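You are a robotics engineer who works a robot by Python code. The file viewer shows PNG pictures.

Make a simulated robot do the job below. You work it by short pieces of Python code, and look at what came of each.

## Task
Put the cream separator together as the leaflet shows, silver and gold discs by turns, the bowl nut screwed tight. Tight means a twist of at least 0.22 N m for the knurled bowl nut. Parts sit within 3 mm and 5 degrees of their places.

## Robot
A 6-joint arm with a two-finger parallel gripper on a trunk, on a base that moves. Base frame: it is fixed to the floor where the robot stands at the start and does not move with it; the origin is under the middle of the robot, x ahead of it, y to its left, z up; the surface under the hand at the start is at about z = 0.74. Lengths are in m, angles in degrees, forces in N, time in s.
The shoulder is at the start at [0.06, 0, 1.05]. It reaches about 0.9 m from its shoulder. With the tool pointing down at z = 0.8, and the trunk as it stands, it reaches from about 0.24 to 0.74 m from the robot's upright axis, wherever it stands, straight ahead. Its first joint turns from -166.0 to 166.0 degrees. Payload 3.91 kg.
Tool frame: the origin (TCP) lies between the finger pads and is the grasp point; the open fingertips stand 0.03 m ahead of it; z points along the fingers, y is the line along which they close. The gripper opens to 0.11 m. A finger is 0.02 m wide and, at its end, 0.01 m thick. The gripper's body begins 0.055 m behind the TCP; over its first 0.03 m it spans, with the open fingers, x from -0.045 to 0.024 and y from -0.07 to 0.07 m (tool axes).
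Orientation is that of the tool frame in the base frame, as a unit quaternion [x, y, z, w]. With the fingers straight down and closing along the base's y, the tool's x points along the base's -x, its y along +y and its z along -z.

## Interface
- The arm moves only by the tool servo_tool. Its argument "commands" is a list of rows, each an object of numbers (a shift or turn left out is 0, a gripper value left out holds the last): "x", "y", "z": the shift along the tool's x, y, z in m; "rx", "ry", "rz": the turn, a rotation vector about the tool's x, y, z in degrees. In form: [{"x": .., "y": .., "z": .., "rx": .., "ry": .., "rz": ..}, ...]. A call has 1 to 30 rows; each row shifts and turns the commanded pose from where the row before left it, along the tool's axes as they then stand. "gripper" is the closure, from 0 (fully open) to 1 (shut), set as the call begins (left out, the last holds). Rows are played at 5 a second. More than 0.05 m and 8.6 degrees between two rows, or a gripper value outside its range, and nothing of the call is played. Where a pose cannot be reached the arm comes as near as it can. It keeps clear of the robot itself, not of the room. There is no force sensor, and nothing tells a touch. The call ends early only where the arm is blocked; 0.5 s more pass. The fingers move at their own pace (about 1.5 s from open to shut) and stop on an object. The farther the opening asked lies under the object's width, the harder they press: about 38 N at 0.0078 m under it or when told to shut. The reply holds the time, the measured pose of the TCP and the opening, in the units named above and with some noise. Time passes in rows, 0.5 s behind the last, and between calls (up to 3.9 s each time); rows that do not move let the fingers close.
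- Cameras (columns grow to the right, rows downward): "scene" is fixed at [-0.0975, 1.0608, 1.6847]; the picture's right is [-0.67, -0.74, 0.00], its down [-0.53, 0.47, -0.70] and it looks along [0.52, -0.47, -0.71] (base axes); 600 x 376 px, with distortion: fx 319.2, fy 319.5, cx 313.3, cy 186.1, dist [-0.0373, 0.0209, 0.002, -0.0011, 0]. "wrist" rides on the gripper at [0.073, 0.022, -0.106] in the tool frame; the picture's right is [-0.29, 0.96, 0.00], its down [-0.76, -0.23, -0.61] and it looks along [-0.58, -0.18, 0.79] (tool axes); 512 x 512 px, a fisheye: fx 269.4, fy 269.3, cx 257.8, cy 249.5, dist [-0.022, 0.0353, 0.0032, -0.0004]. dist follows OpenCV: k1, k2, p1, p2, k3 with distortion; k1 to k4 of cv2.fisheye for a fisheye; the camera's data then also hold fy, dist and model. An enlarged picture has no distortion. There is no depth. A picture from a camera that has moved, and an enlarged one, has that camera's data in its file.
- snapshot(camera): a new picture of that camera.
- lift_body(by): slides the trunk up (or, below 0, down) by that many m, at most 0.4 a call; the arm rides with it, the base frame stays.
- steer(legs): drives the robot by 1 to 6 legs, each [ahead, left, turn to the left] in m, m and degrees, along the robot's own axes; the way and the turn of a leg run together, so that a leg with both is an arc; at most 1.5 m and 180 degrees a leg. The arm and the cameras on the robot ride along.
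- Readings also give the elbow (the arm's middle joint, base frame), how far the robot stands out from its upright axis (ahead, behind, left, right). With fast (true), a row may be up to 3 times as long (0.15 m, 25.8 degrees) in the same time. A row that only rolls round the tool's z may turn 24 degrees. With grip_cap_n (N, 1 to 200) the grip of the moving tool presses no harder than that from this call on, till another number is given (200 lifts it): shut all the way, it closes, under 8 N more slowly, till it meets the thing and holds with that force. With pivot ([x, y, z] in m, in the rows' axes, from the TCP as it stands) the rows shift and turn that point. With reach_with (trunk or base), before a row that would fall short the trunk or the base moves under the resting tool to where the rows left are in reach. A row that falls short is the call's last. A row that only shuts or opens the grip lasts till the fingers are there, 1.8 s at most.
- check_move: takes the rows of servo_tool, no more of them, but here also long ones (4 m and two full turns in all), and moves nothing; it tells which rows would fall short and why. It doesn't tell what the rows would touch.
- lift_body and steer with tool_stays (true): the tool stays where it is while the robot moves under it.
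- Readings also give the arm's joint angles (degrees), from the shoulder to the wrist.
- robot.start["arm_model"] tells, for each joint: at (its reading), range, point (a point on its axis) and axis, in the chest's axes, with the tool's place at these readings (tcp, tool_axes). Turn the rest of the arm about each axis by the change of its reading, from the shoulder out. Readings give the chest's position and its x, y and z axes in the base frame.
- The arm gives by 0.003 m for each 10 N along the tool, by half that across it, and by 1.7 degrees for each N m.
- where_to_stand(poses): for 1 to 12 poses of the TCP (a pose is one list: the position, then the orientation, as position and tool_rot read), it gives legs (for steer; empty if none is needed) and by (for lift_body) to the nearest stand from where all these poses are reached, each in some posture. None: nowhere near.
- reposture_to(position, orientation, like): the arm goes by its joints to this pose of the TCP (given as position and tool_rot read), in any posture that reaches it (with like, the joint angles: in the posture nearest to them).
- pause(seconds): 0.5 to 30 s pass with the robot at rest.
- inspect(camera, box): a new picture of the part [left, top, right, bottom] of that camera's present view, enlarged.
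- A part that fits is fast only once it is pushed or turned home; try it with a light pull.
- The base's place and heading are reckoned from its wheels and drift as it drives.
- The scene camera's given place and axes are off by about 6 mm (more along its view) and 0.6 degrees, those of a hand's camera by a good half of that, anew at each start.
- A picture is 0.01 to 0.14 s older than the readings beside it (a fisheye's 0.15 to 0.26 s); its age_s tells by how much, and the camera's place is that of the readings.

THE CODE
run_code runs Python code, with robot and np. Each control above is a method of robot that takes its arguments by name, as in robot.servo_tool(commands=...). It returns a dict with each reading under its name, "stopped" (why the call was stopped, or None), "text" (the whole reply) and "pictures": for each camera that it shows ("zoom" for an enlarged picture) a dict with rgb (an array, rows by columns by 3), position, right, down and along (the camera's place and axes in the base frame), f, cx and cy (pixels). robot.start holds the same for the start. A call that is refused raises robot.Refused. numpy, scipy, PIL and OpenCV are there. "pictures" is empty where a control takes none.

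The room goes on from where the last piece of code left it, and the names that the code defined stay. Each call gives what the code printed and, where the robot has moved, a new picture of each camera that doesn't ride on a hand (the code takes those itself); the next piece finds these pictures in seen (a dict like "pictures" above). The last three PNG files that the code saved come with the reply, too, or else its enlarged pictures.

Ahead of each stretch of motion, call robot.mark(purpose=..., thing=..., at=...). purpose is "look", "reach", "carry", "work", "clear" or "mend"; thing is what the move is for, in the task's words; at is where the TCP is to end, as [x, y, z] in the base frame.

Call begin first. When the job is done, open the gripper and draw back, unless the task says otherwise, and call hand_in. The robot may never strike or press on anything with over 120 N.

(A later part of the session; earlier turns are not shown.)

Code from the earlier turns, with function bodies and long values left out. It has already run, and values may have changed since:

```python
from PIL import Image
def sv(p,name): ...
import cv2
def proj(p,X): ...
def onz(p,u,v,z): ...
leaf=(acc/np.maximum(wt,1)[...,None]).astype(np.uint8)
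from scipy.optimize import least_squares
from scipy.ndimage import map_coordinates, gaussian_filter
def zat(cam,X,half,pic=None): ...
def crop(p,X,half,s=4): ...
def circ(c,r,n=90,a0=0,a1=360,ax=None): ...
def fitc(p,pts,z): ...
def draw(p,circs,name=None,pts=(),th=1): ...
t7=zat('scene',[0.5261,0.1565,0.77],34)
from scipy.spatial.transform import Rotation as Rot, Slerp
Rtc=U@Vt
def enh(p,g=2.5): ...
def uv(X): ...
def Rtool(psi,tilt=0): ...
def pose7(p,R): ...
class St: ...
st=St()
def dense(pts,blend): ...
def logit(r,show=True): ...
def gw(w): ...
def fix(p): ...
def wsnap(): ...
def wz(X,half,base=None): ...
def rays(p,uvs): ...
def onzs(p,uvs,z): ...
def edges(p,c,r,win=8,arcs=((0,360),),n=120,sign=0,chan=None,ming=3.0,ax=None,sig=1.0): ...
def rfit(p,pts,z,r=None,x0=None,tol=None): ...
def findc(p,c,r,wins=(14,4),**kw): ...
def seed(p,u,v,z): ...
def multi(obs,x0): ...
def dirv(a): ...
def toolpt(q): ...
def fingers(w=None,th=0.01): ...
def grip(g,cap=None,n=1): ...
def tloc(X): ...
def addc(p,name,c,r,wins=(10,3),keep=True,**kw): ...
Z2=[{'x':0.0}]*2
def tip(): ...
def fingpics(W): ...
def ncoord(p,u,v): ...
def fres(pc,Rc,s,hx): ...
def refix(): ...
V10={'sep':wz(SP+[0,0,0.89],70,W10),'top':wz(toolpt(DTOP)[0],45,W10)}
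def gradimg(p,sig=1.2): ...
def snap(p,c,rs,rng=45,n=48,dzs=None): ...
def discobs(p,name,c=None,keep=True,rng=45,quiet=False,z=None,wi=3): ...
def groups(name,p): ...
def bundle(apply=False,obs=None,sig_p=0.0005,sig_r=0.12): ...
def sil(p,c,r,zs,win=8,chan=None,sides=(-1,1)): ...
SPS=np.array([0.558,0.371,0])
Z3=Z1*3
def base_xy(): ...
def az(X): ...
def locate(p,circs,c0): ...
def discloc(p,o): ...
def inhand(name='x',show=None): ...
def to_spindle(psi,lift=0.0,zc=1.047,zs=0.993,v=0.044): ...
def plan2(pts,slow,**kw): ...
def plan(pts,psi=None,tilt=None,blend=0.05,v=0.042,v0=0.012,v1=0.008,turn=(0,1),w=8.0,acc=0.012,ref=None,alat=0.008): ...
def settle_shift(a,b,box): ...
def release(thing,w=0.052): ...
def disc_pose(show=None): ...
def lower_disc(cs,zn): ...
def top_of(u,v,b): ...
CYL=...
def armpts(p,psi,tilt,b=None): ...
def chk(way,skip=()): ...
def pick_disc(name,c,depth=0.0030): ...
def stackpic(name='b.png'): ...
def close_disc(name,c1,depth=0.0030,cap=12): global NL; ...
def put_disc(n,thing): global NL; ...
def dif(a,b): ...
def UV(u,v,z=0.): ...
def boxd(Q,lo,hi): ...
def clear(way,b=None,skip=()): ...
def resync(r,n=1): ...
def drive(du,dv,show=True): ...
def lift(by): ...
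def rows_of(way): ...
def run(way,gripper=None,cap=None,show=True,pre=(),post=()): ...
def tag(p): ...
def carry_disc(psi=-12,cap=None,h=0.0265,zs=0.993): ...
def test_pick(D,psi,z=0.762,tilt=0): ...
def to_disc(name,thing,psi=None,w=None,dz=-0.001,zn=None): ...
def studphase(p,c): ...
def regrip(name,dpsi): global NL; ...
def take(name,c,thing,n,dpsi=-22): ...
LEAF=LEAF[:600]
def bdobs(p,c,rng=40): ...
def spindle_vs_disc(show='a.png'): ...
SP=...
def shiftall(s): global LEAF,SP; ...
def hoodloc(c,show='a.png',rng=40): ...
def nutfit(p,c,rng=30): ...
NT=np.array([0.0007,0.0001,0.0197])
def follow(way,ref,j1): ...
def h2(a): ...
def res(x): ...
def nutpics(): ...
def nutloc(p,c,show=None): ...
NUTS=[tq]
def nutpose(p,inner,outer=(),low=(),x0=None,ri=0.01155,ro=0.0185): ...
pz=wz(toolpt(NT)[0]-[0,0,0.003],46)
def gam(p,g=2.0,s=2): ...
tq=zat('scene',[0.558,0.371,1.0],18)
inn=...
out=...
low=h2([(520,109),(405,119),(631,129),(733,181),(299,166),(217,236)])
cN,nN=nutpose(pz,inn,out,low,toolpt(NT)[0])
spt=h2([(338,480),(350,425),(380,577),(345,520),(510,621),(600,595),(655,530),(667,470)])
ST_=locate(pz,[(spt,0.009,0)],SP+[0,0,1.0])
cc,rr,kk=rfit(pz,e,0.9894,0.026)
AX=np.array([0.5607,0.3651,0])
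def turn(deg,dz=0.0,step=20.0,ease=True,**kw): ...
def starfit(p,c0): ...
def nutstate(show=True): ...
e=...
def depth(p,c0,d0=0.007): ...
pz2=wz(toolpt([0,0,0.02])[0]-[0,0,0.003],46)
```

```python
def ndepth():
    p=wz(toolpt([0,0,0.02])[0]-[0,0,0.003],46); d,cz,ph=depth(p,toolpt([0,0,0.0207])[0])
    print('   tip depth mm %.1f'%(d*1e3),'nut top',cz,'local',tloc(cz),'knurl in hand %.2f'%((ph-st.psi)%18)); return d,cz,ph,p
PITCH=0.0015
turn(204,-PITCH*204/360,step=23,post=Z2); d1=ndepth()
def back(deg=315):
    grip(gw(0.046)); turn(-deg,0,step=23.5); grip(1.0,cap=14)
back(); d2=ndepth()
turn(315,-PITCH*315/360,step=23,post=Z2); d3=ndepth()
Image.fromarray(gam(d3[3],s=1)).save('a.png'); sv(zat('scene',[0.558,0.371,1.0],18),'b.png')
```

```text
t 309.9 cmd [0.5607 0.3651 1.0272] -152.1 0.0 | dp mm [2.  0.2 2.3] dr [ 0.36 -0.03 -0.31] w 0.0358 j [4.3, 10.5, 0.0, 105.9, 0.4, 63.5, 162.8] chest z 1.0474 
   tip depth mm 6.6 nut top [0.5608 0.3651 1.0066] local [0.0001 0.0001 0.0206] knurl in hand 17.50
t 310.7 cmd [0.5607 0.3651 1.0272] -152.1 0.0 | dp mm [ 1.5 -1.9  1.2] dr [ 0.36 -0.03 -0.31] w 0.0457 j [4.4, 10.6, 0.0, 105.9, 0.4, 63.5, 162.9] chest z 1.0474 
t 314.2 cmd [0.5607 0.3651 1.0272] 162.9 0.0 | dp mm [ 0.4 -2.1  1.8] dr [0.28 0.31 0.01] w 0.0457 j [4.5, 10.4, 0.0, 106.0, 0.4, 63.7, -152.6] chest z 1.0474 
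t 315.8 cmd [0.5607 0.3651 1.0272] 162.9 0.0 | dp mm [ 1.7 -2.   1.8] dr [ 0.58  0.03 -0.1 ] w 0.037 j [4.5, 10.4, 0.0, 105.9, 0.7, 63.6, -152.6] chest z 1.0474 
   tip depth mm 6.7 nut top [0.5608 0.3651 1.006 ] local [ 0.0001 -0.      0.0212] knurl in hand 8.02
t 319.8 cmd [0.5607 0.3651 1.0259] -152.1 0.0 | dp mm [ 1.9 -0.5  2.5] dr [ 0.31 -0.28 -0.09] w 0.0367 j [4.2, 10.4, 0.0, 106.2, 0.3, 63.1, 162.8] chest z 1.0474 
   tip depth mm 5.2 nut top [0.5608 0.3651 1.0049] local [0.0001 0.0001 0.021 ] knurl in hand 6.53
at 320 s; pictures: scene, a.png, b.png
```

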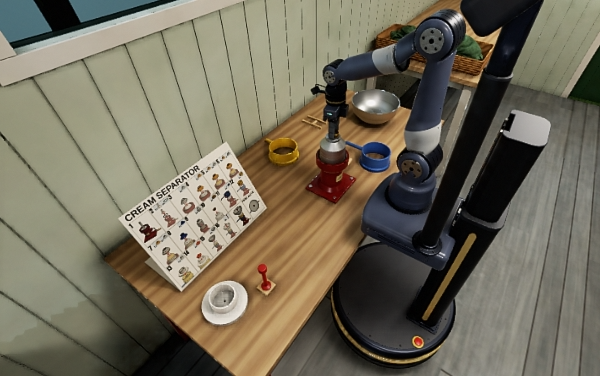

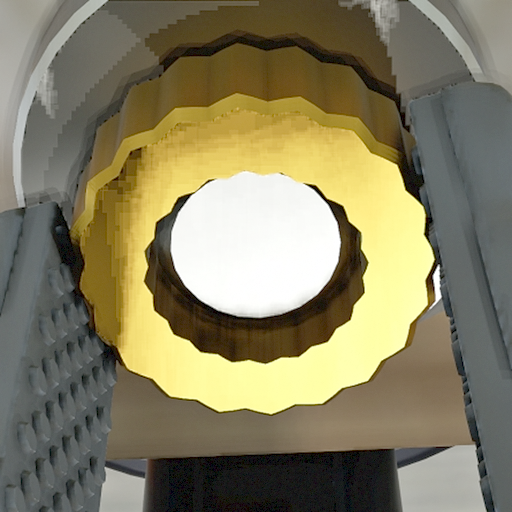

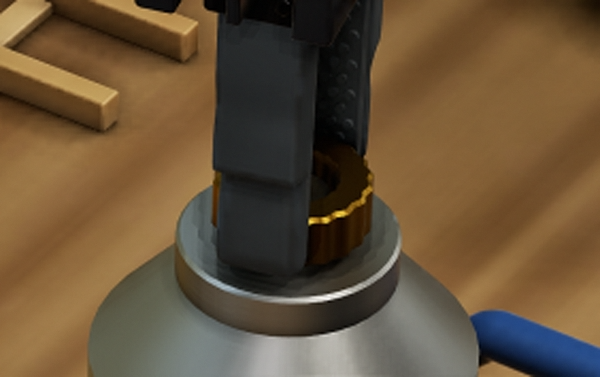

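```python
st_z=st.p[2]
grip(gw(0.046)); turn(-315,-0.0006,step=23.5); grip(1.0,cap=14); d4=ndepth()
turn(315,-PITCH*315/360,step=23,post=Z2); d5=ndepth()
Image.fromarray(gam(d5[3],s=1)).save('a.png'); sv(zat('scene',[0.558,0.371,1.0],18),'b.png')
```

```text
t 320.4 cmd [0.5607 0.3651 1.0259] -152.1 0.0 | dp mm [ 0.  -1.1  1.7] dr [ 0.19 -0.31 -0.09] w 0.0459 j [4.3, 10.4, 0.0, 106.3, 0.3, 63.0, 162.8] chest z 1.0474 
t 323.9 cmd [0.5607 0.3651 1.0253] 162.9 0.0 | dp mm [ 0.4 -2.2  2. ] dr [0.26 0.19 0.01] w 0.0459 j [4.3, 10.8, 0.0, 106.0, 0.3, 63.5, -152.4] chest z 1.0474 
t 325.2 cmd [0.5607 0.3651 1.0253] 162.9 0.0 | dp mm [ 1.7 -0.1  2. ] dr [0.26 0.19 0.01] w 0.0373 j [4.3, 10.8, 0.0, 105.9, 0.4, 63.5, -152.5] chest z 1.0474 
   tip depth mm 5.4 nut top [0.5607 0.3651 1.0048] local [-0.     -0.      0.0205] knurl in hand 15.44
t 328.7 cmd [0.5607 0.3651 1.024 ] -152.1 0.0 | dp mm [ 1.3 -0.2  3.7] dr [ 0.14 -0.08 -0.09] w 0.0373 j [4.2, 10.7, 0.0, 106.3, 0.2, 62.9, 162.9] chest z 1.0474 
   tip depth mm 4.0 nut top [0.5604 0.365  1.003 ] local [-0.0003 -0.0001  0.0211] knurl in hand 15.39
at 329 s; pictures: scene, a.png, b.png
```

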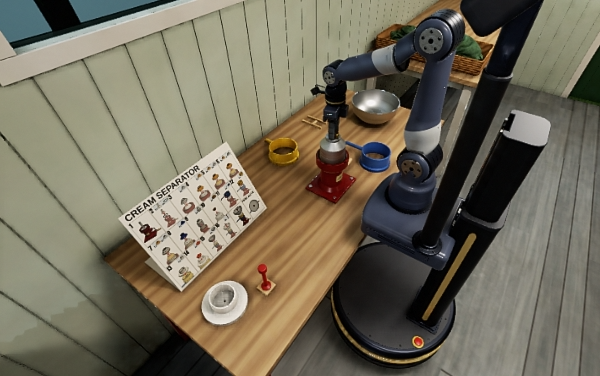

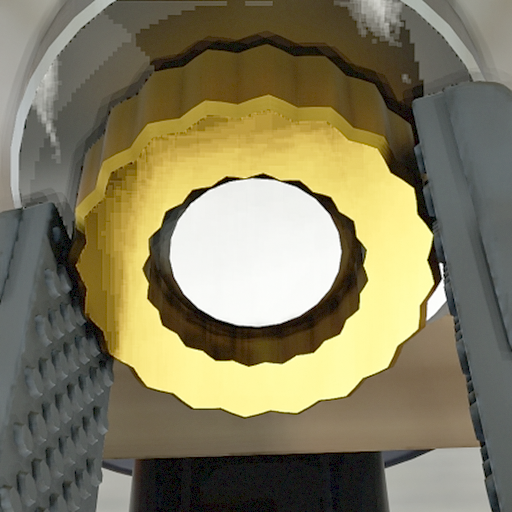

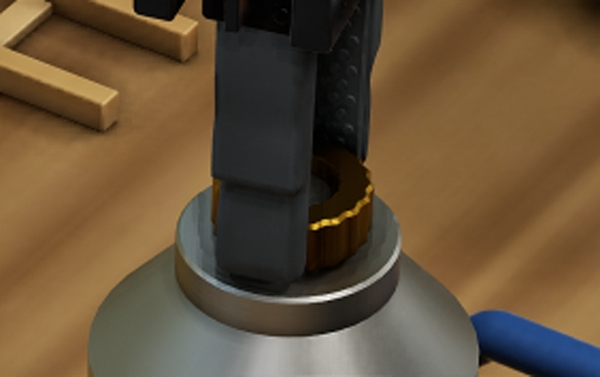

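```python
t_=NUTS[1]
hp=[(180,240),(398,238),(288,297),(215,281),(360,283),(392,215)]
for z in (0.984,0.986,0.988): print(z,fitc(t_,hp,z))
x,e=fitc(t_,hp,0.986)
for z in np.arange(0.986,0.996,0.001): q=proj(t_,circ([x[0]-0.0006,x[1]-0.0006,z],0.0193,360)); print(round(z-0.986,3),q[:,1].max().round(1),end=' | ')
big=crop(t_,SPS+[0,0,0.99],(150,110),4); big['rgb']=gam(big,1.8,1); sv(big,'b.png'); print(big['cx']/4-t_['cx'],big['cy']/4-t_['cy'])
```

```text
0.984 (array([0.5629, 0.3693, 0.0267]), np.float64(0.0004514629668421824))
0.986 (array([0.561 , 0.3713, 0.0266]), np.float64(0.0004501743611789698))
0.988 (array([0.5592, 0.3733, 0.0266]), np.float64(0.00044888575556894725))
0.0 279.4 | 0.001 276.1 | 0.002 272.7 | 0.003 269.3 | 0.004 265.9 | 0.005 262.5 | 0.006 259.1 | 0.007 255.7 | 0.008 252.3 | 0.009 248.9 | 0.01 245.5 | -147.625 -112.625
at 329 s; pictures: b.png
```

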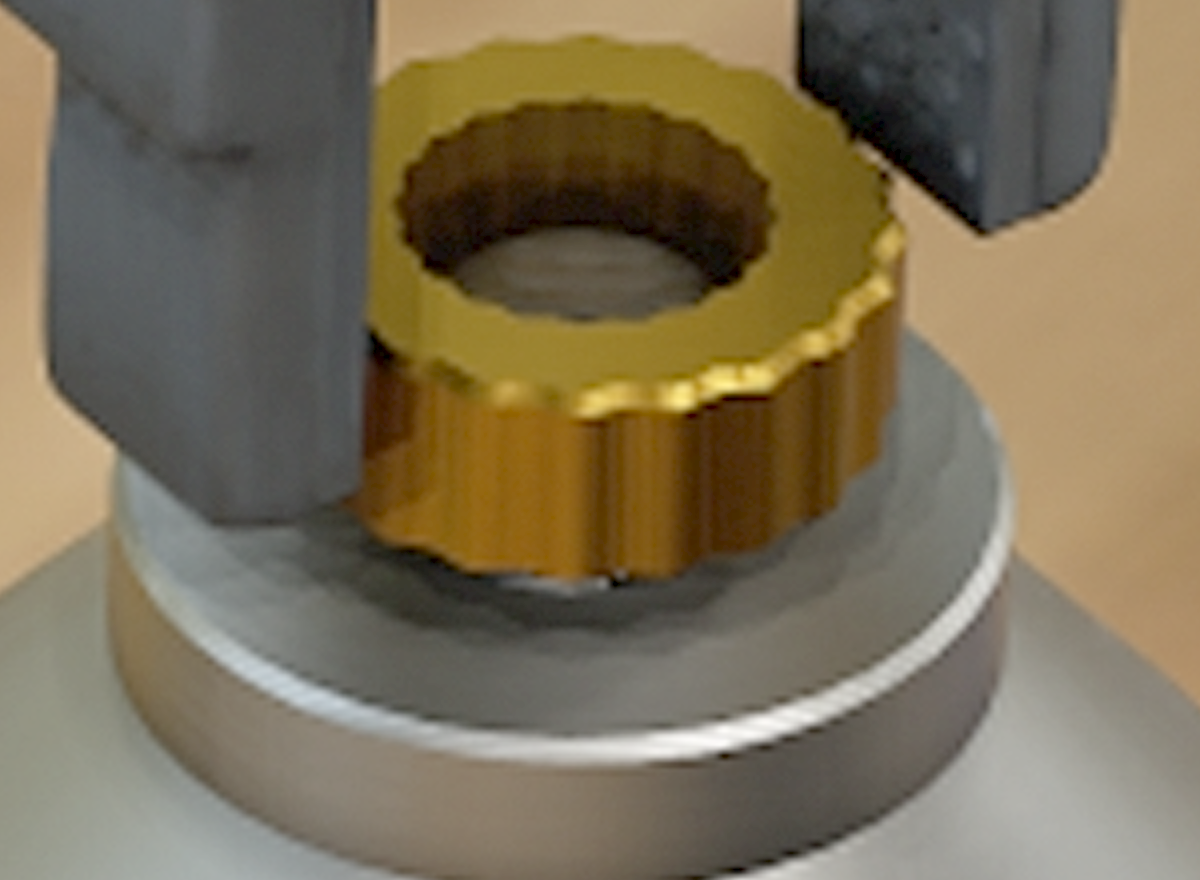

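```python
grip(gw(0.046)); turn(-306,0.0,step=23.5); grip(1.0,cap=14); d6=ndepth()
turn(306,-PITCH*306/360,step=23,post=Z2); d7=ndepth()
Image.fromarray(gam(d7[3],s=1)).save('a.png'); sv(zat('scene',[0.558,0.371,1.0],18),'b.png')
```

```text
t 329.3 cmd [0.5607 0.3651 1.024 ] -152.1 0.0 | dp mm [ 1.2 -0.3  2.4] dr [ 0.14 -0.08 -0.09] w 0.0451 j [4.2, 10.6, 0.0, 106.3, 0.1, 63.0, 163.0] chest z 1.0475 
t 332.8 cmd [0.5607 0.3651 1.024 ] 153.9 0.0 | dp mm [-0.2 -1.7  2.1] dr [0.39 0.15 0.13] w 0.0451 j [4.4, 10.9, 0.0, 106.1, 0.4, 63.1, -143.7] chest z 1.0474 
t 334.1 cmd [0.5607 0.3651 1.024 ] 153.9 0.0 | dp mm [ 1.5 -0.2  2.8] dr [0.36 0.03 0.02] w 0.0362 j [4.3, 10.7, 0.0, 106.2, 0.4, 63.0, -143.5] chest z 1.0474 
   tip depth mm 4.1 nut top [0.5601 0.3656 1.0023] local [-0.0008 -0.0002  0.0218] knurl in hand 15.33
t 337.6 cmd [0.5607 0.3651 1.0228] -152.1 0.0 | dp mm [1.5 0.1 2.3] dr [ 0.25 -0.06 -0.31] w 0.036 j [4.3, 10.8, 0.0, 106.4, 0.5, 62.7, 162.8] chest z 1.0474 
   tip depth mm 2.6 nut top [0.561  0.3652 1.0023] local [0.0003 0.0001 0.0205] knurl in hand 17.96
at 338 s; pictures: scene, a.png, b.png
```

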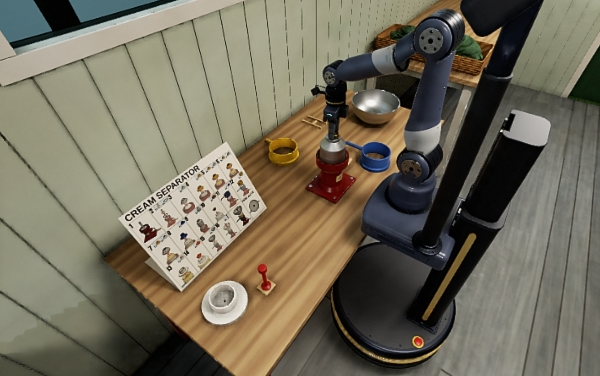

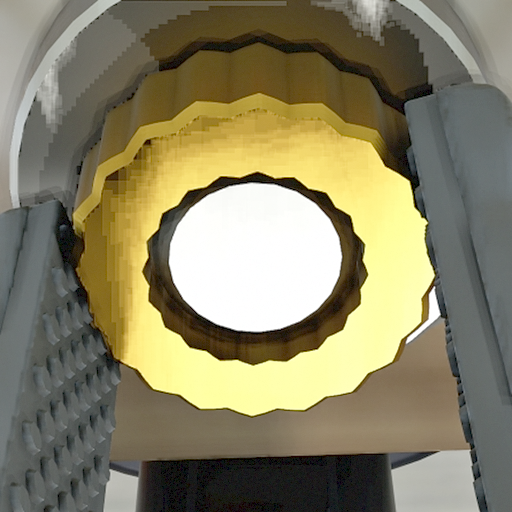

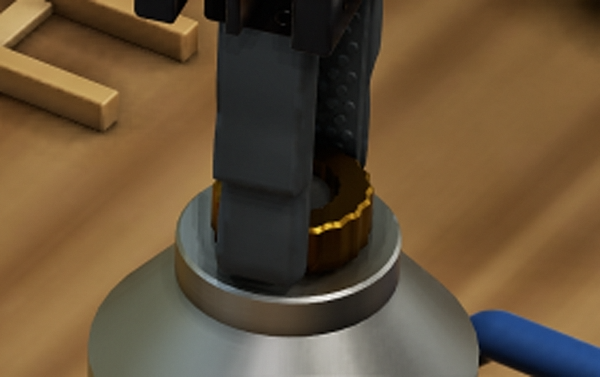

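```python
grip(gw(0.046)); turn(-324,0.0,step=23.5); grip(1.0,cap=14); d8=ndepth()
ph_prev=(d8[2]-st.psi)%18; d_prev=d8[0]
for i,a in enumerate((110,70,70,70)):
    turn(a,-PITCH*a/360,step=20,post=Z2); d9=ndepth(); ph=(d9[2]-st.psi)%18
    if st.log[-1]['dr'][2]>0.45 or abs((ph-ph_prev+9)%18-9)>2.0 or st.w>0.0366: print('resists'); break
    ph_prev=ph
Image.fromarray(gam(d9[3],s=1)).save('a.png'); sv(zat('scene',[0.558,0.371,1.0],18),'b.png')
```

```text
t 338.2 cmd [0.5607 0.3651 1.0228] -152.1 0.0 | dp mm [-0.2 -0.9  2.2] dr [ 0.25 -0.06 -0.31] w 0.0458 j [4.4, 10.7, 0.0, 106.4, 0.4, 62.8, 162.8] chest z 1.0475 
t 341.6 cmd [0.5607 0.3651 1.0228] 171.9 0.0 | dp mm [ 1.  -1.7  2.3] dr [0.24 0.1  0.12] w 0.0458 j [4.4, 10.9, 0.0, 106.2, 0.3, 63.0, -161.6] chest z 1.0474 
t 343.2 cmd [0.5607 0.3651 1.0228] 171.9 0.0 | dp mm [ 1.4 -0.5  2.7] dr [ 0.13  0.22 -0.23] w 0.036 j [4.3, 11.0, 0.0, 106.2, 0.4, 63.1, -161.2] chest z 1.0474 
   tip depth mm 2.7 nut top [0.5613 0.365  1.0019] local [0.0006 0.     0.0209] knurl in hand 17.90
t 345.1 cmd [0.5607 0.3651 1.0223] 61.9 0.0 | dp mm [2.4 0.6 3.1] dr [ 0.28 -0.24 -0.1 ] w 0.036 j [4.2, 10.8, 0.0, 106.5, 0.4, 62.5, -51.1] chest z 1.0474 
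   tip depth mm 2.3 nut top [0.5604 0.3647 1.0015] local [0.0005 0.0001 0.0208] knurl in hand 0.11
t 346.6 cmd [0.5607 0.3651 1.022 ] -8.1 0.0 | dp mm [2.5 0.2 3.1] dr [ 0.22 -0.13  0.12] w 0.036 j [4.2, 10.9, 0.0, 106.4, 0.2, 62.5, 18.8] chest z 1.0474 
   tip depth mm 2.0 nut top [0.5602 0.3653 1.0015] local [0.0005 0.0001 0.0205] knurl in hand 0.45
t 348.1 cmd [0.5607 0.3651 1.0217] -78.1 0.0 | dp mm [2.2 0.3 3.5] dr [ 0.09 -0.07  0.  ] w 0.0371 j [4.1, 10.8, 0.0, 106.4, 0.2, 62.6, 88.8] chest z 1.0474 
   tip depth mm 1.9 nut top [0.5608 0.3653 1.0011] local [0.0002 0.0001 0.0206] knurl in hand 9.15
resists
at 348 s; pictures: scene, a.png, b.png
```

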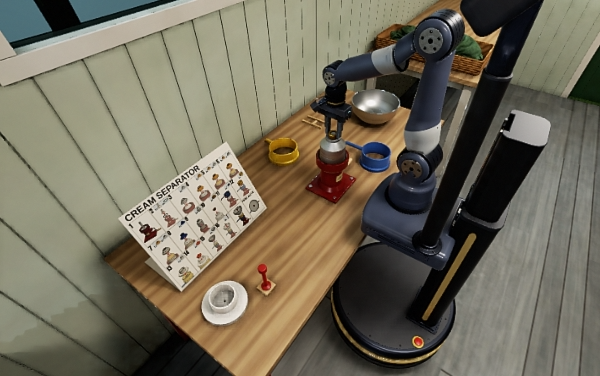

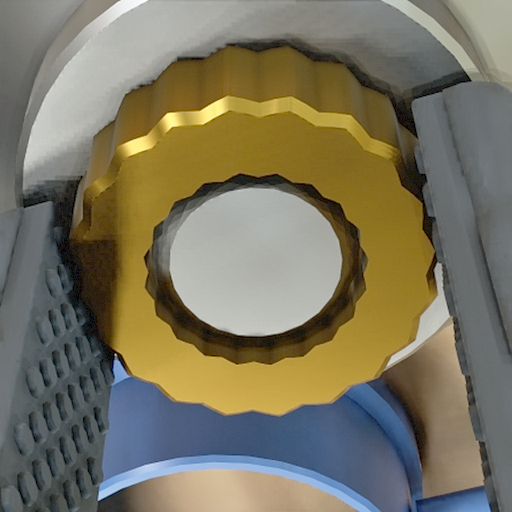

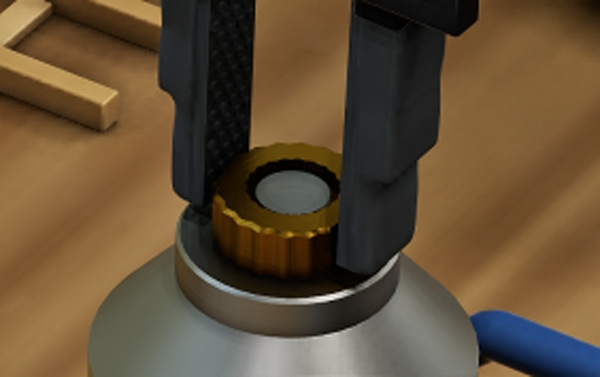

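```python
def twist():
    l=st.log[-1]; p=wz(toolpt([0,0,0.02])[0]-[0,0,0.003],46); d,cz,ph=depth(p,toolpt([0,0,0.0207])[0])
    Rr=p['rep'][1]; camz=Rot.from_matrix(Rr@(p['tR']@Rtc).T).as_rotvec(degrees=True)[2]
    j=l['j']; lag=-(j[0]+j[6]+j[4]*np.cos(np.radians(j[5])))-st.psi
    print('   joints lag %.2f  tool dr %.2f  cam dr %.2f | knurl in hand %.2f world(cmd) %.2f | depth %.1f w %.4f'%(lag,l['dr'][2],camz,(ph-st.psi)%18,ph%18,d*1e3,st.w)); return p
for l in st.log[-9:]:
    j=l['j']; print(round(l['psi'],1),round(-(j[0]+j[6]+j[4]*np.cos(np.radians(j[5])))-l['psi'],2),l['dr'][2].round(2),l['w'])
twist()
run([(st.p,st.psi-4.0*(i+1),0.0) for i in range(2)],gripper=1.0,cap=30,pre=Z2,post=Z2); p=twist()
```

```text
153.9 -14.73 0.13 0.0451
153.9 -14.83 0.02 0.0362
-152.1 -15.18 -0.31 0.036
-152.1 -15.23 -0.31 0.0458
171.9 -14.79 0.12 0.0458
171.9 -15.13 -0.23 0.036
61.9 -15.14 -0.1 0.036
-8.1 -14.94 0.12 0.036
-78.1 -14.84 0.0 0.0371
   joints lag -14.84  tool dr 0.00  cam dr -0.04 | knurl in hand 9.15 world(cmd) 3.00 | depth 1.9 w 0.0371
t 349.4 cmd [0.5607 0.3651 1.0217] -86.1 0.0 | dp mm [2.2 0.1 3.4] dr [0.32 0.17 0.28] w 0.0356 j [4.3, 10.9, 0.0, 106.4, 0.4, 62.6, 96.3] chest z 1.0474 
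   joints lag -14.64  tool dr 0.28  cam dr 0.20 | knurl in hand 17.02 world(cmd) 2.87 | depth 1.8 w 0.0356
at 349 s; pictures: scene, 882_zoom.png, 885_zoom.png
```

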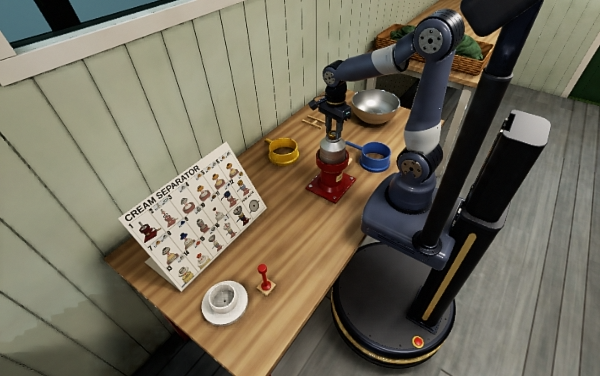

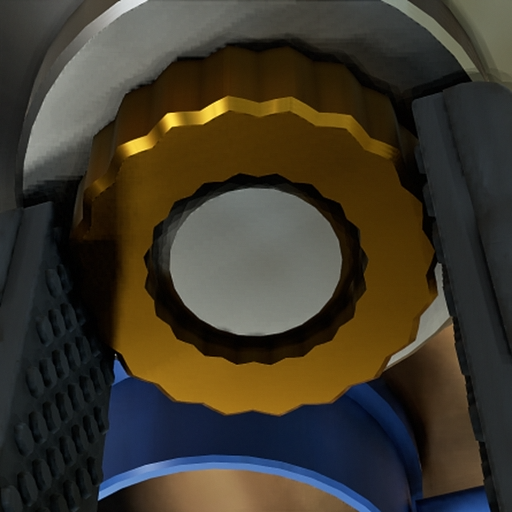

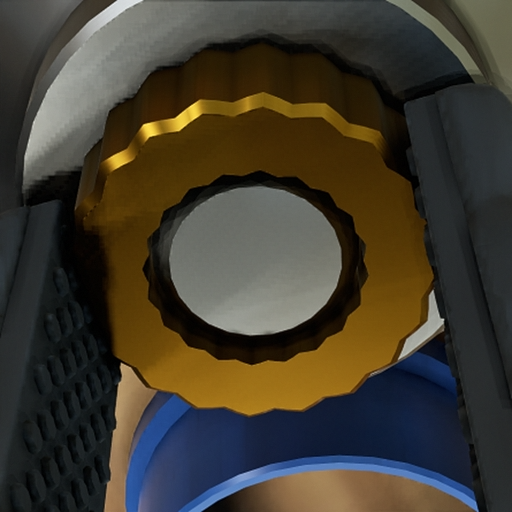

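```python
run([(st.p,st.psi-2.0*(i+1),0.0) for i in range(4)],post=Z2); p=twist()
```

```text
t 350.7 cmd [0.5607 0.3651 1.0217] -94.1 0.0 | dp mm [2.1 0.1 3.4] dr [ 0.32 -0.17  0.75] w 0.0356 j [4.4, 10.8, 0.0, 106.6, 0.5, 62.4, 103.7] chest z 1.0474 
   joints lag -14.18  tool dr 0.75  cam dr 0.78 | knurl in hand 0.54 world(cmd) 14.39 | depth 1.8 w 0.0356
at 351 s; pictures: scene, 889_zoom.png
```

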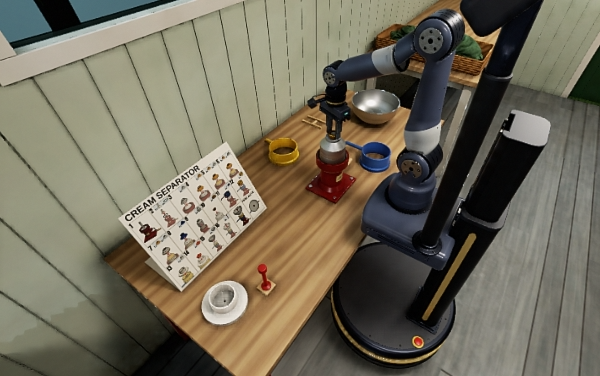

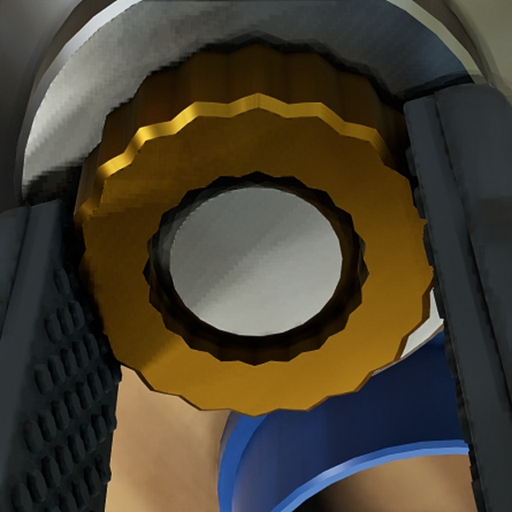

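```python
run([(st.p,st.psi-1.5*(i+1),0.0) for i in range(2)],post=Z2); p=twist(); Wa=wsnap()
robot.mark(purpose='clear',thing='bowl nut',at=[float(st.p[0]),float(st.p[1]),1.06])
grip(gw(0.05),n=3); p=twist(); Wb=wsnap()
# turn of the hand between the two pictures, from the table's own pattern
ga,gb=[cv2.cvtColor(w_['rgb'],cv2.COLOR_RGB2GRAY) for w_ in (Wa,Wb)]
m=np.zeros_like(ga); m[10:260,10:170]=255; m[10:200,345:500]=255; m[10:90,170:345]=255
pa=cv2.goodFeaturesToTrack(ga,150,0.02,6,mask=m); pb,ok,_=cv2.calcOpticalFlowPyrLK(ga,gb,pa,None); pa,pb=pa[ok[:,0]==1,0],pb[ok[:,0]==1,0]
Xa=onzs(Wa,pa,0.76); 
def res(x):
    R=Rot.from_rotvec([0,0,x[0]],degrees=True).as_matrix(); X=(Xa-st.p-np.r_[x[1:4]])@R+st.p; return (proj(Wb,X)-pb).ravel()
f=least_squares(res,[0,0,0,0],x_scale=[0.1,1e-3,1e-3,1e-3],loss='soft_l1',f_scale=0.2); print('spring-back deg',f.x,len(pa),np.median(np.abs(f.fun)))
sv(zat('scene',[0.558,0.371,1.0],18),'b.png')
```

```text
t 351.6 cmd [0.5607 0.3651 1.0217] -97.1 0.0 | dp mm [2.2 0.2 3.4] dr [ 0.16 -0.01  0.82] w 0.0356 j [4.1, 10.9, 0.0, 106.4, 0.2, 62.6, 107.1] chest z 1.0474 
   joints lag -14.14  tool dr 0.82  cam dr 0.71 | knurl in hand 0.81 world(cmd) 11.66 | depth 1.8 w 0.0356
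t 353.0 cmd [0.5607 0.3651 1.0217] -97.1 0.0 | dp mm [ 0.  -2.4  2. ] dr [-0.01 -0.16 -0.23] w 0.0496 j [4.3, 10.7, 0.0, 106.6, 0.1, 62.5, 108.0] chest z 1.0474 
   joints lag -15.20  tool dr -0.23  cam dr -0.27 | knurl in hand 1.60 world(cmd) 12.45 | depth 1.8 w 0.0496
spring-back deg [-1.172  -0.0014 -0.0014 -0.    ] 46 0.31659362258804435
at 353 s; pictures: scene, b.png
```

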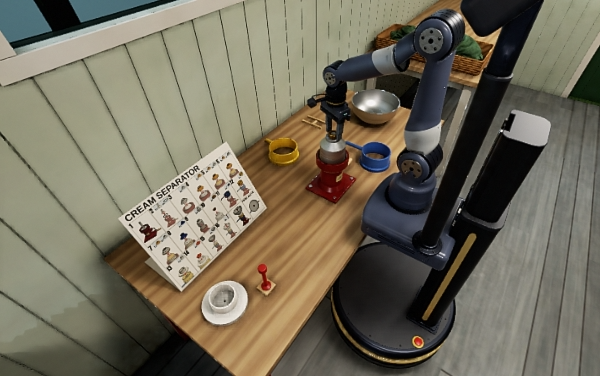

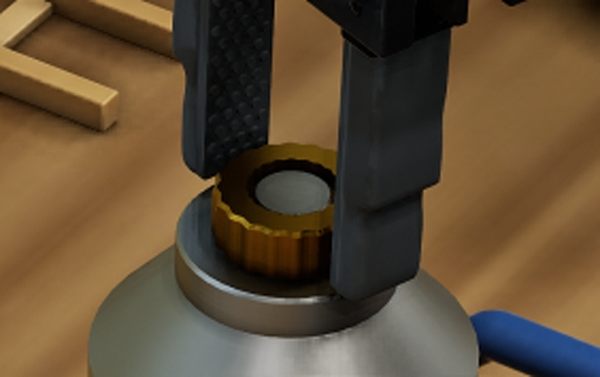

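```python
p=V10['blue']; Image.fromarray(gam(p,1.6,2)).save('a.png')
big=crop(t7,[0.58,0.14,0.78],(290,180),2); big['rgb']=gam(big,1.6,1); sv(big,'b.png'); BT7=big
```

```text
at 353 s; pictures: a.png, b.png
```

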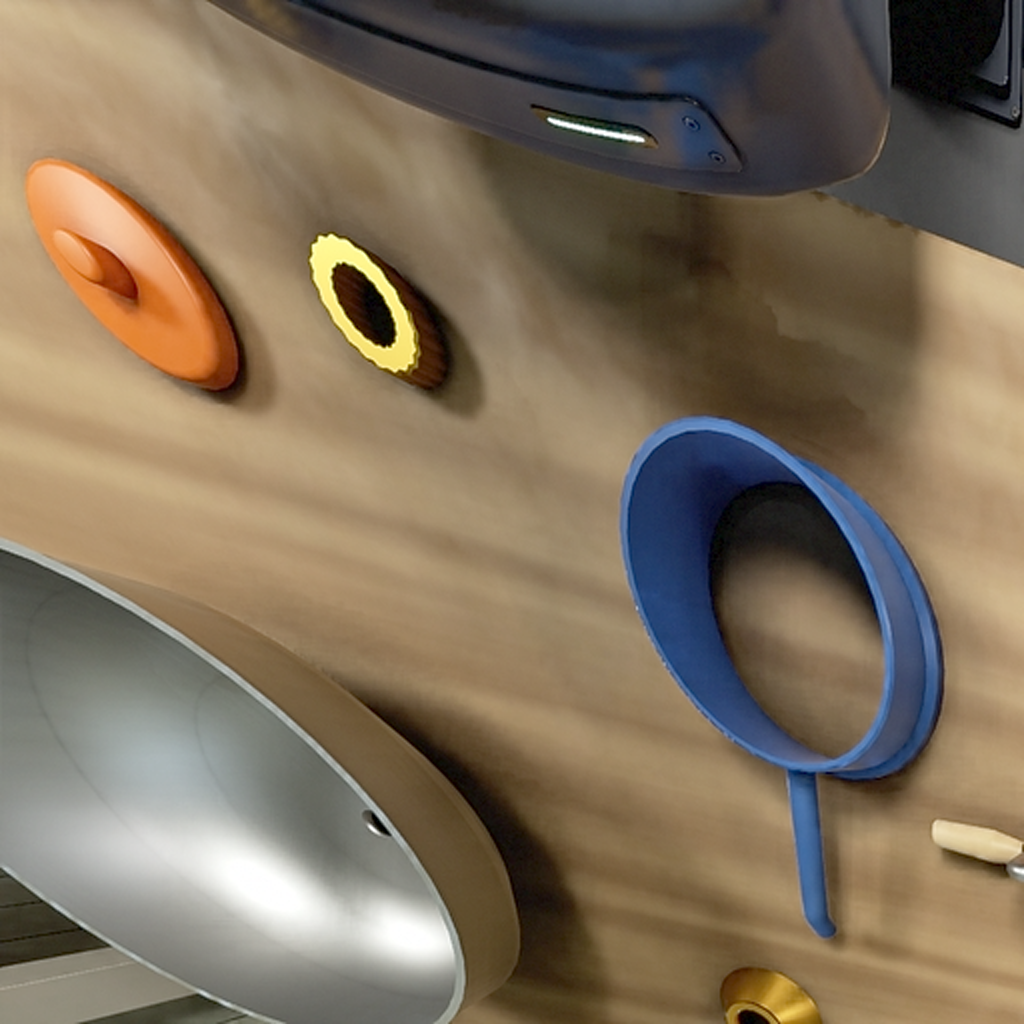

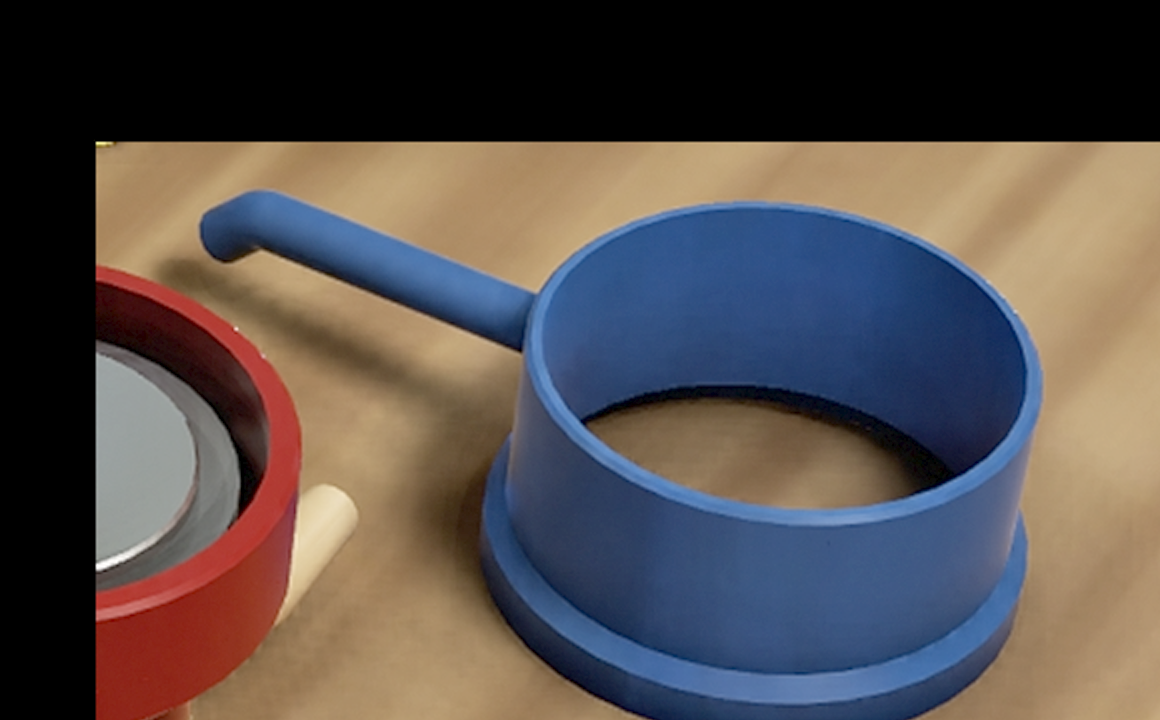

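```python
import inspect as _i
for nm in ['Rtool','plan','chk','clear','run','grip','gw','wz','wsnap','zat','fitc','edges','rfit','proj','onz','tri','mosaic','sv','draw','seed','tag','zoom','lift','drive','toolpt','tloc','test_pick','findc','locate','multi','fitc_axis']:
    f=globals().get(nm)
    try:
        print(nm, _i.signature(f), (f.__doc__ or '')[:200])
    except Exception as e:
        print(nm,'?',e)
print(CYL); print(LEAF)
print(st.p,st.psi,st.tilt)
s=robot.snapshot(camera='scene')
print(s['text'])
from PIL import Image
Image.fromarray(s['pictures']['scene']['rgb']).resize((1200,752)).save('scene.png')
Image.fromarray(leaf).save('leaf.png') if isinstance(leaf,np.ndarray) else leaf.save('leaf.png')
```

```text
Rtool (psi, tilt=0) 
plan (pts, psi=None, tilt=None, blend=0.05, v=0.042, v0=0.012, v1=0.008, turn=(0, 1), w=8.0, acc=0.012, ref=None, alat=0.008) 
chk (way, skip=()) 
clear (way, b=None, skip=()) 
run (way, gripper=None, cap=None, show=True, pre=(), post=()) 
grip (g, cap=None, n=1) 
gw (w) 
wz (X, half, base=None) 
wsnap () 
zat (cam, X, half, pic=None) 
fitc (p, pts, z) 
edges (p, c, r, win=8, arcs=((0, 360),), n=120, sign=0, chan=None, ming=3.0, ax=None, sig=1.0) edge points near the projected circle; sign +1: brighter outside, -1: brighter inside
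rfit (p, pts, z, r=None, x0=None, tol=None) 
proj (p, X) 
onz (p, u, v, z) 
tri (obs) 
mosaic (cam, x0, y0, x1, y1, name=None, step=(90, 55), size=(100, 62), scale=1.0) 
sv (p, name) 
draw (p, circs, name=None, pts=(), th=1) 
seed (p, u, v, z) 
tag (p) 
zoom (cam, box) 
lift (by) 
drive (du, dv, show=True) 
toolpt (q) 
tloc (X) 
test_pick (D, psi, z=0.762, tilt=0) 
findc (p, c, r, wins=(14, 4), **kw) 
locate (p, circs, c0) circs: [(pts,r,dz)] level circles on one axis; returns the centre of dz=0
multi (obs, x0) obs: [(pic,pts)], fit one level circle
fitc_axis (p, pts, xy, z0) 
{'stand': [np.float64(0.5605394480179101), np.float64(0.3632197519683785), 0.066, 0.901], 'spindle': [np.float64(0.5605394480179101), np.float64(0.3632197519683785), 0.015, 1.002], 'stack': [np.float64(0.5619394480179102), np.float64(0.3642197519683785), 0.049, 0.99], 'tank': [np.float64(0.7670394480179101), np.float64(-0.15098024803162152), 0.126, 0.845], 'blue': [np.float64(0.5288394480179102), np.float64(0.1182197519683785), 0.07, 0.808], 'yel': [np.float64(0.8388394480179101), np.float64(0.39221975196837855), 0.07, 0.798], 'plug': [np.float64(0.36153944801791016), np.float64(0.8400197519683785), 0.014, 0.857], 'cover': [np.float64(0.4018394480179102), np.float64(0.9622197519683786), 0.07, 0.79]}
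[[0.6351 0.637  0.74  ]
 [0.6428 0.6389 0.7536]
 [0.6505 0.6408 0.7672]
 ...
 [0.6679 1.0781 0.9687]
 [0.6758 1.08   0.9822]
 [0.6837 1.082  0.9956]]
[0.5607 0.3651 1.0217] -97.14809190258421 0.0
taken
at 353 s; pictures: scene.png, leaf.png
```

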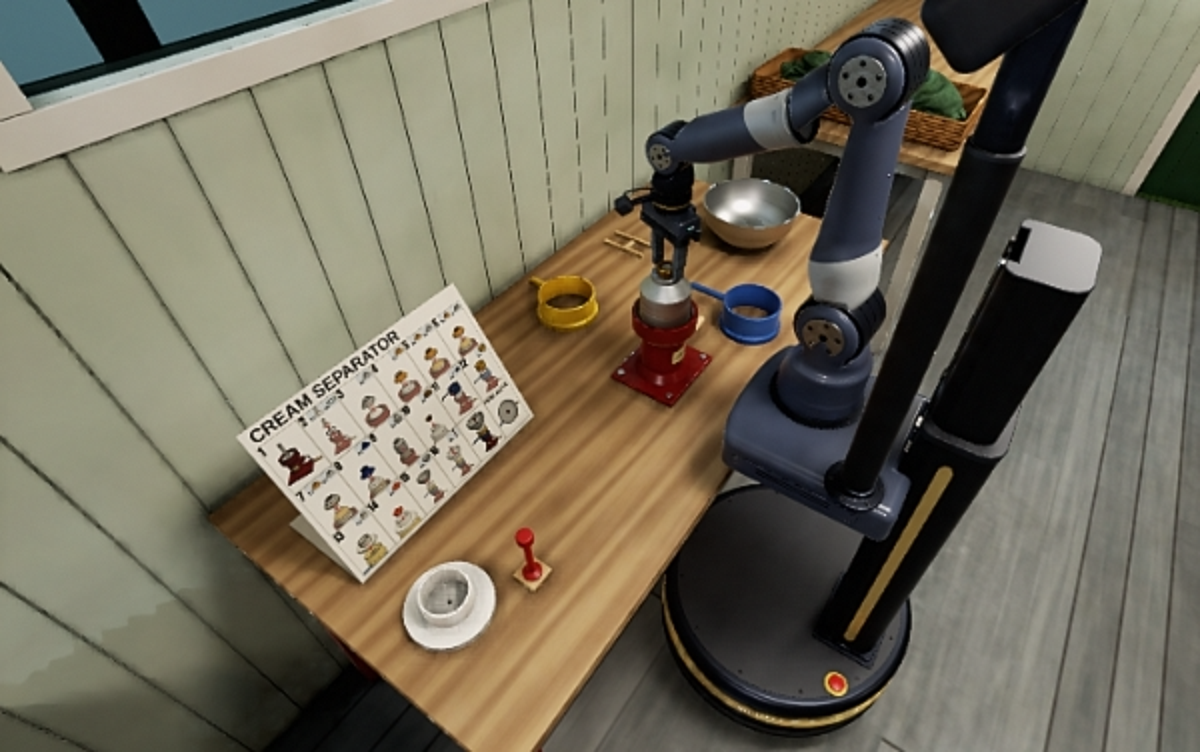

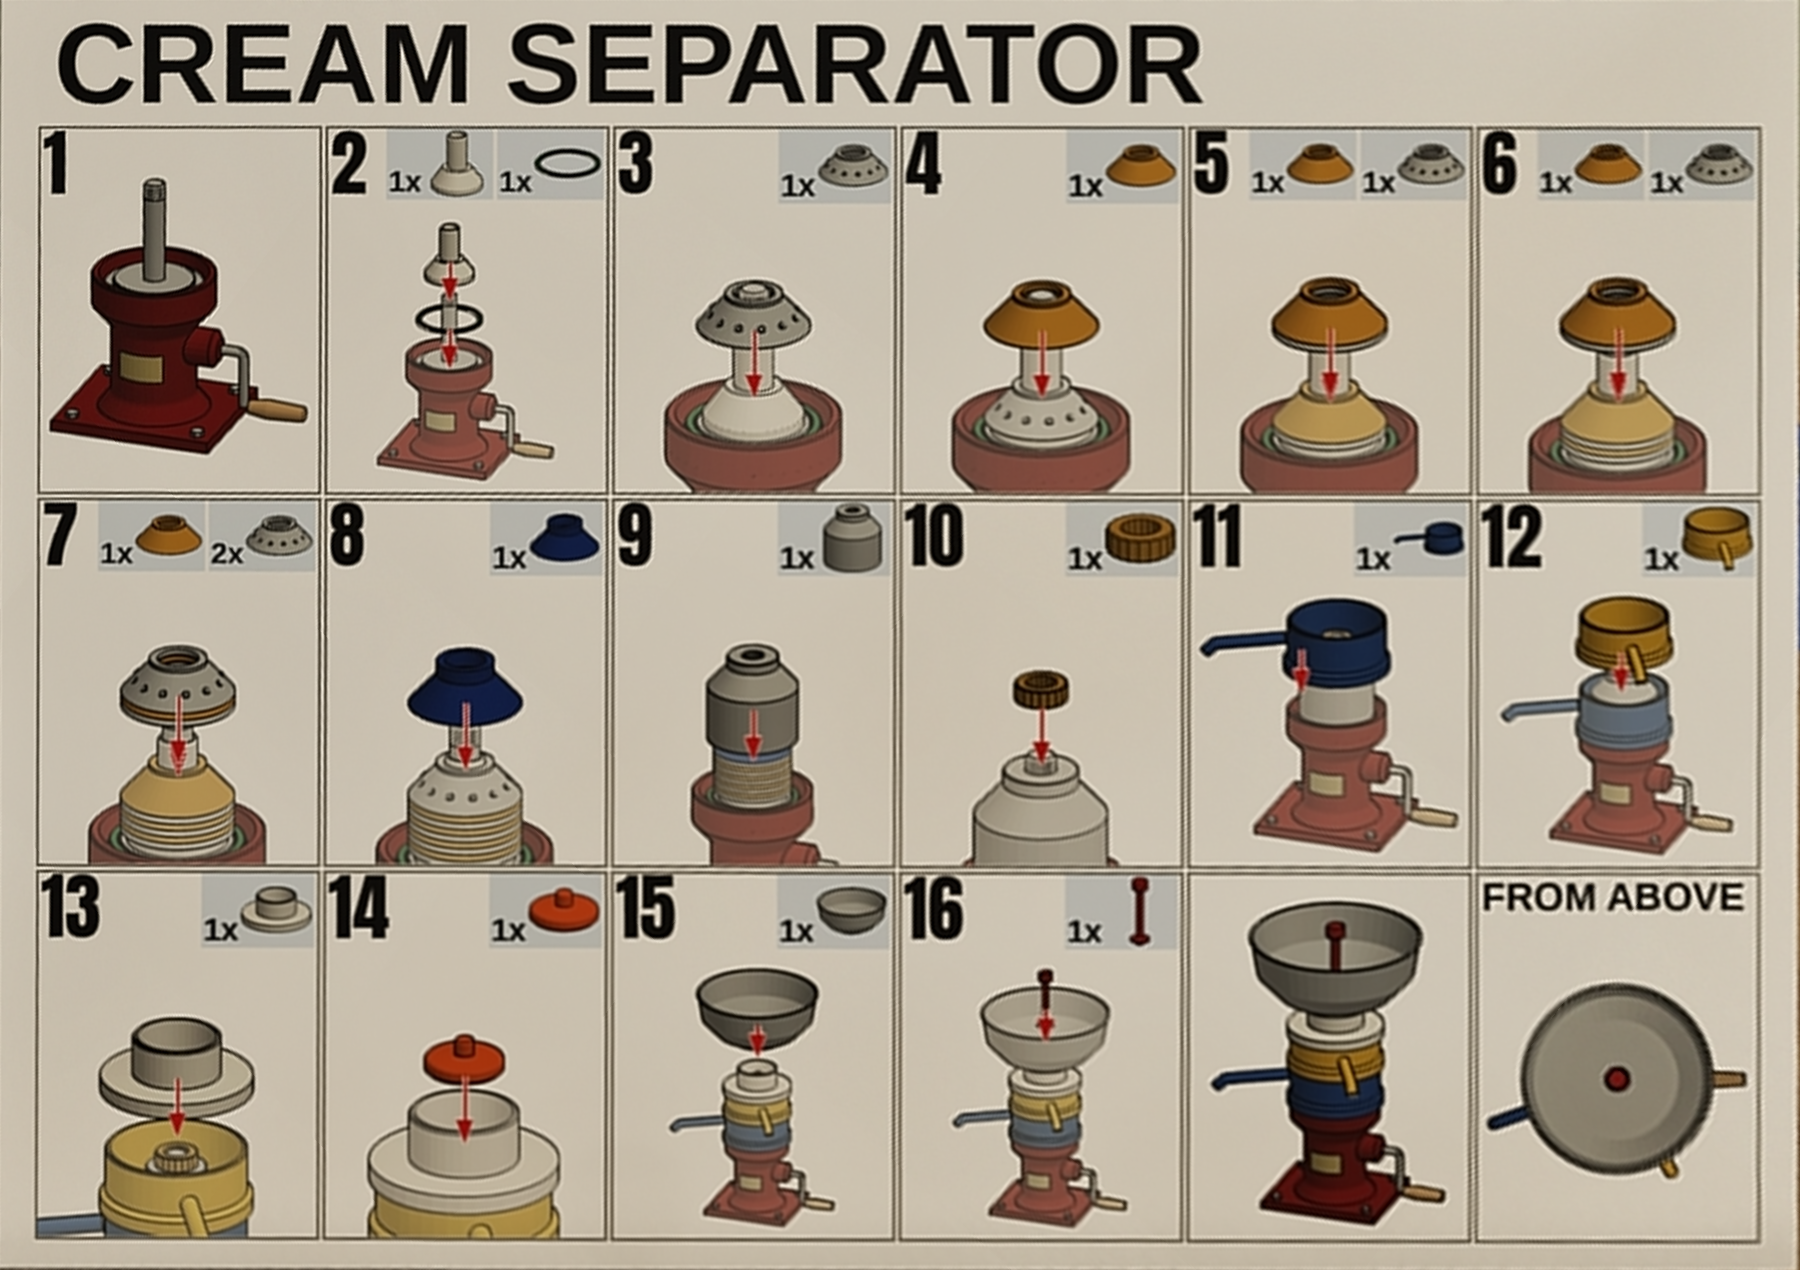

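```python
pb=zat('scene',np.array([0.57,0.135,0.77]),30); sv(pb,'a.png')
py=zat('scene',np.array([0.86,0.41,0.77]),30); sv(py,'b.png')
ps=zat('scene',np.array([0.558,0.371,0.76]),34); sv(ps,'c.png')
print(pb['rgb'].shape, pb.keys())
```

```text
(377, 600, 3) dict_keys(['position', 'right', 'down', 'along', 'f', 'cx', 'cy', 'age_s', 'rgb'])
at 353 s; pictures: a.png, b.png, c.png
```

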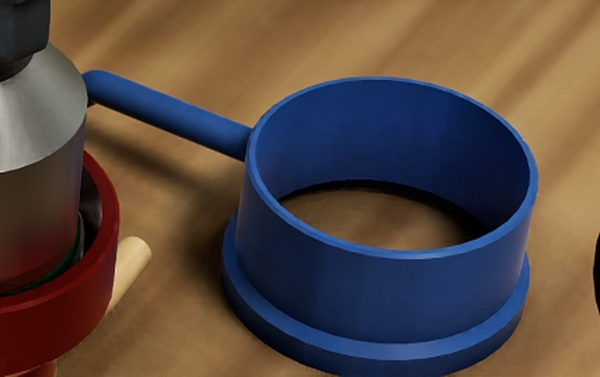

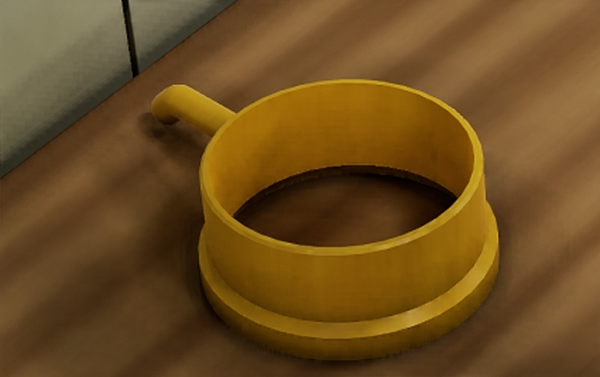

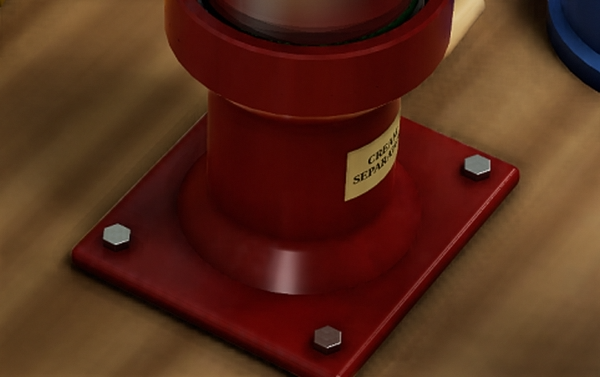

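```python
for z in (0.752,0.756):
    B=[onz(ps,*q,z) for q in [(117,233),(328,336),(477,163)]]
    print(B, np.degrees(np.arctan2(*(B[0]-B[1])[1::-1])), np.degrees(np.arctan2(*(B[2]-B[1])[1::-1])), np.linalg.norm(B[0]-B[1]),np.linalg.norm(B[2]-B[1]),(B[0]+B[2])/2)
```

```text
[array([0.5994, 0.4495, 0.752 ]), array([0.4867, 0.4223, 0.752 ]), array([0.5193, 0.2897, 0.752 ])] 13.607212951909126 -76.1773570382692 0.11594079986890174 0.13647053902865977 [0.5594 0.3696 0.752 ]
[array([0.5964, 0.4522, 0.756 ]), array([0.4842, 0.425 , 0.756 ]), array([0.5167, 0.2931, 0.756 ])] 13.60721295190908 -76.17735703826928 0.11544357332287875 0.13588526814186389 [0.5566 0.3726 0.756 ]
at 353 s; pictures: none, as the robot has not moved
```

```python
CB=np.array([0.531,0.122]); aB=7.0
G=np.r_[CB+0.0795*dirv(aB)[:2],0.85]
way=plan([np.r_[st.p[:2],1.10],np.r_[G[:2],1.08],G],psi=aB,tilt=0,blend=0.06,turn=(0.08,0.85))
for q in way: print(q[0],round(q[1]))
chk(way,skip=('spindle','stack','stand'))
print(clear(way[4:]))
```

```text
[0.5607 0.3651 1.0375] -97
[0.5612 0.363  1.0605] -97
[0.5628 0.3551 1.0785] -94
[0.5656 0.3421 1.0897] -90
[0.5696 0.3227 1.095 ] -86
[0.5754 0.2955 1.094 ] -78
[0.5811 0.2682 1.0917] -70
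[0.5865 0.2425 1.0895] -62
[0.5917 0.2179 1.0874] -54
[0.5968 0.1938 1.0853] -46
[0.6018 0.17   1.0811] -39
[0.6058 0.1514 1.0711] -32
[0.6083 0.1392 1.0559] -25
[0.6097 0.1326 1.0343] -19
[0.6099 0.1317 1.0061] -11
[0.6099 0.1317 0.9744] -3
[0.6099 0.1317 0.9375] 5
[0.6099 0.1317 0.9049] 7
[0.6099 0.1317 0.8795] 7
[0.6099 0.1317 0.8612] 7
[0.6099 0.1317 0.85  ] 7
21 rows; every row is in reach {}
{}
at 353 s; pictures: scene
```

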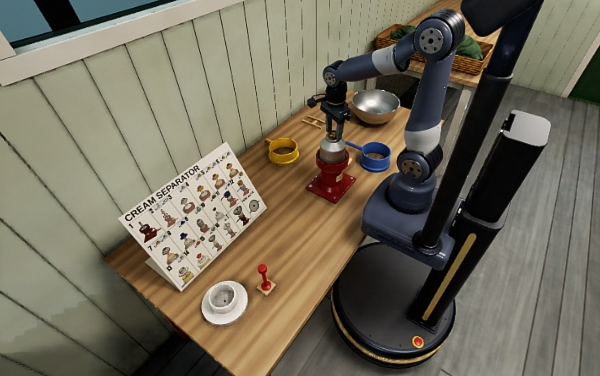

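```python
way=plan([np.r_[st.p[:2],1.095],np.array([0.585,0.25,1.065]),np.r_[G[:2],0.92],G],psi=aB,tilt=0,blend=0.06,turn=(0.08,0.9))
chk(way,skip=('spindle','stack','stand')); print(clear(way[3:]))
robot.mark(purpose='reach',thing='blue spout',at=[float(G[0]),float(G[1]),0.778])
run(way,post=Z3)
w=wsnap(); PB0=w
Image.fromarray(w['rgb']).resize((1024,1024),Image.LANCZOS).save('a.png')
pz=wz(np.r_[CB+0.06*dirv(aB)[:2],0.79],150,w); PB1=pz
im=draw(pz,[(np.r_[CB,0.807],0.0632),(np.r_[CB,0.807],0.0592),(np.r_[CB,0.7544],0.0693)])
Image.fromarray(im).resize((1024,1024),Image.LANCZOS).save('b.png')
```

```text
20 rows; every row is in reach {}
{}
t 357.7 cmd [0.6099 0.1317 0.85  ] 7.0 0.0 | dp mm [ 1.7 -1.6 -0.3] dr [ 0.35 -0.09 -0.35] w 0.0496 j [40.2, 42.1, 0.0, 99.6, 0.5, 38.5, -32.3] chest z 1.0472
at 358 s; pictures: scene, a.png, b.png
```

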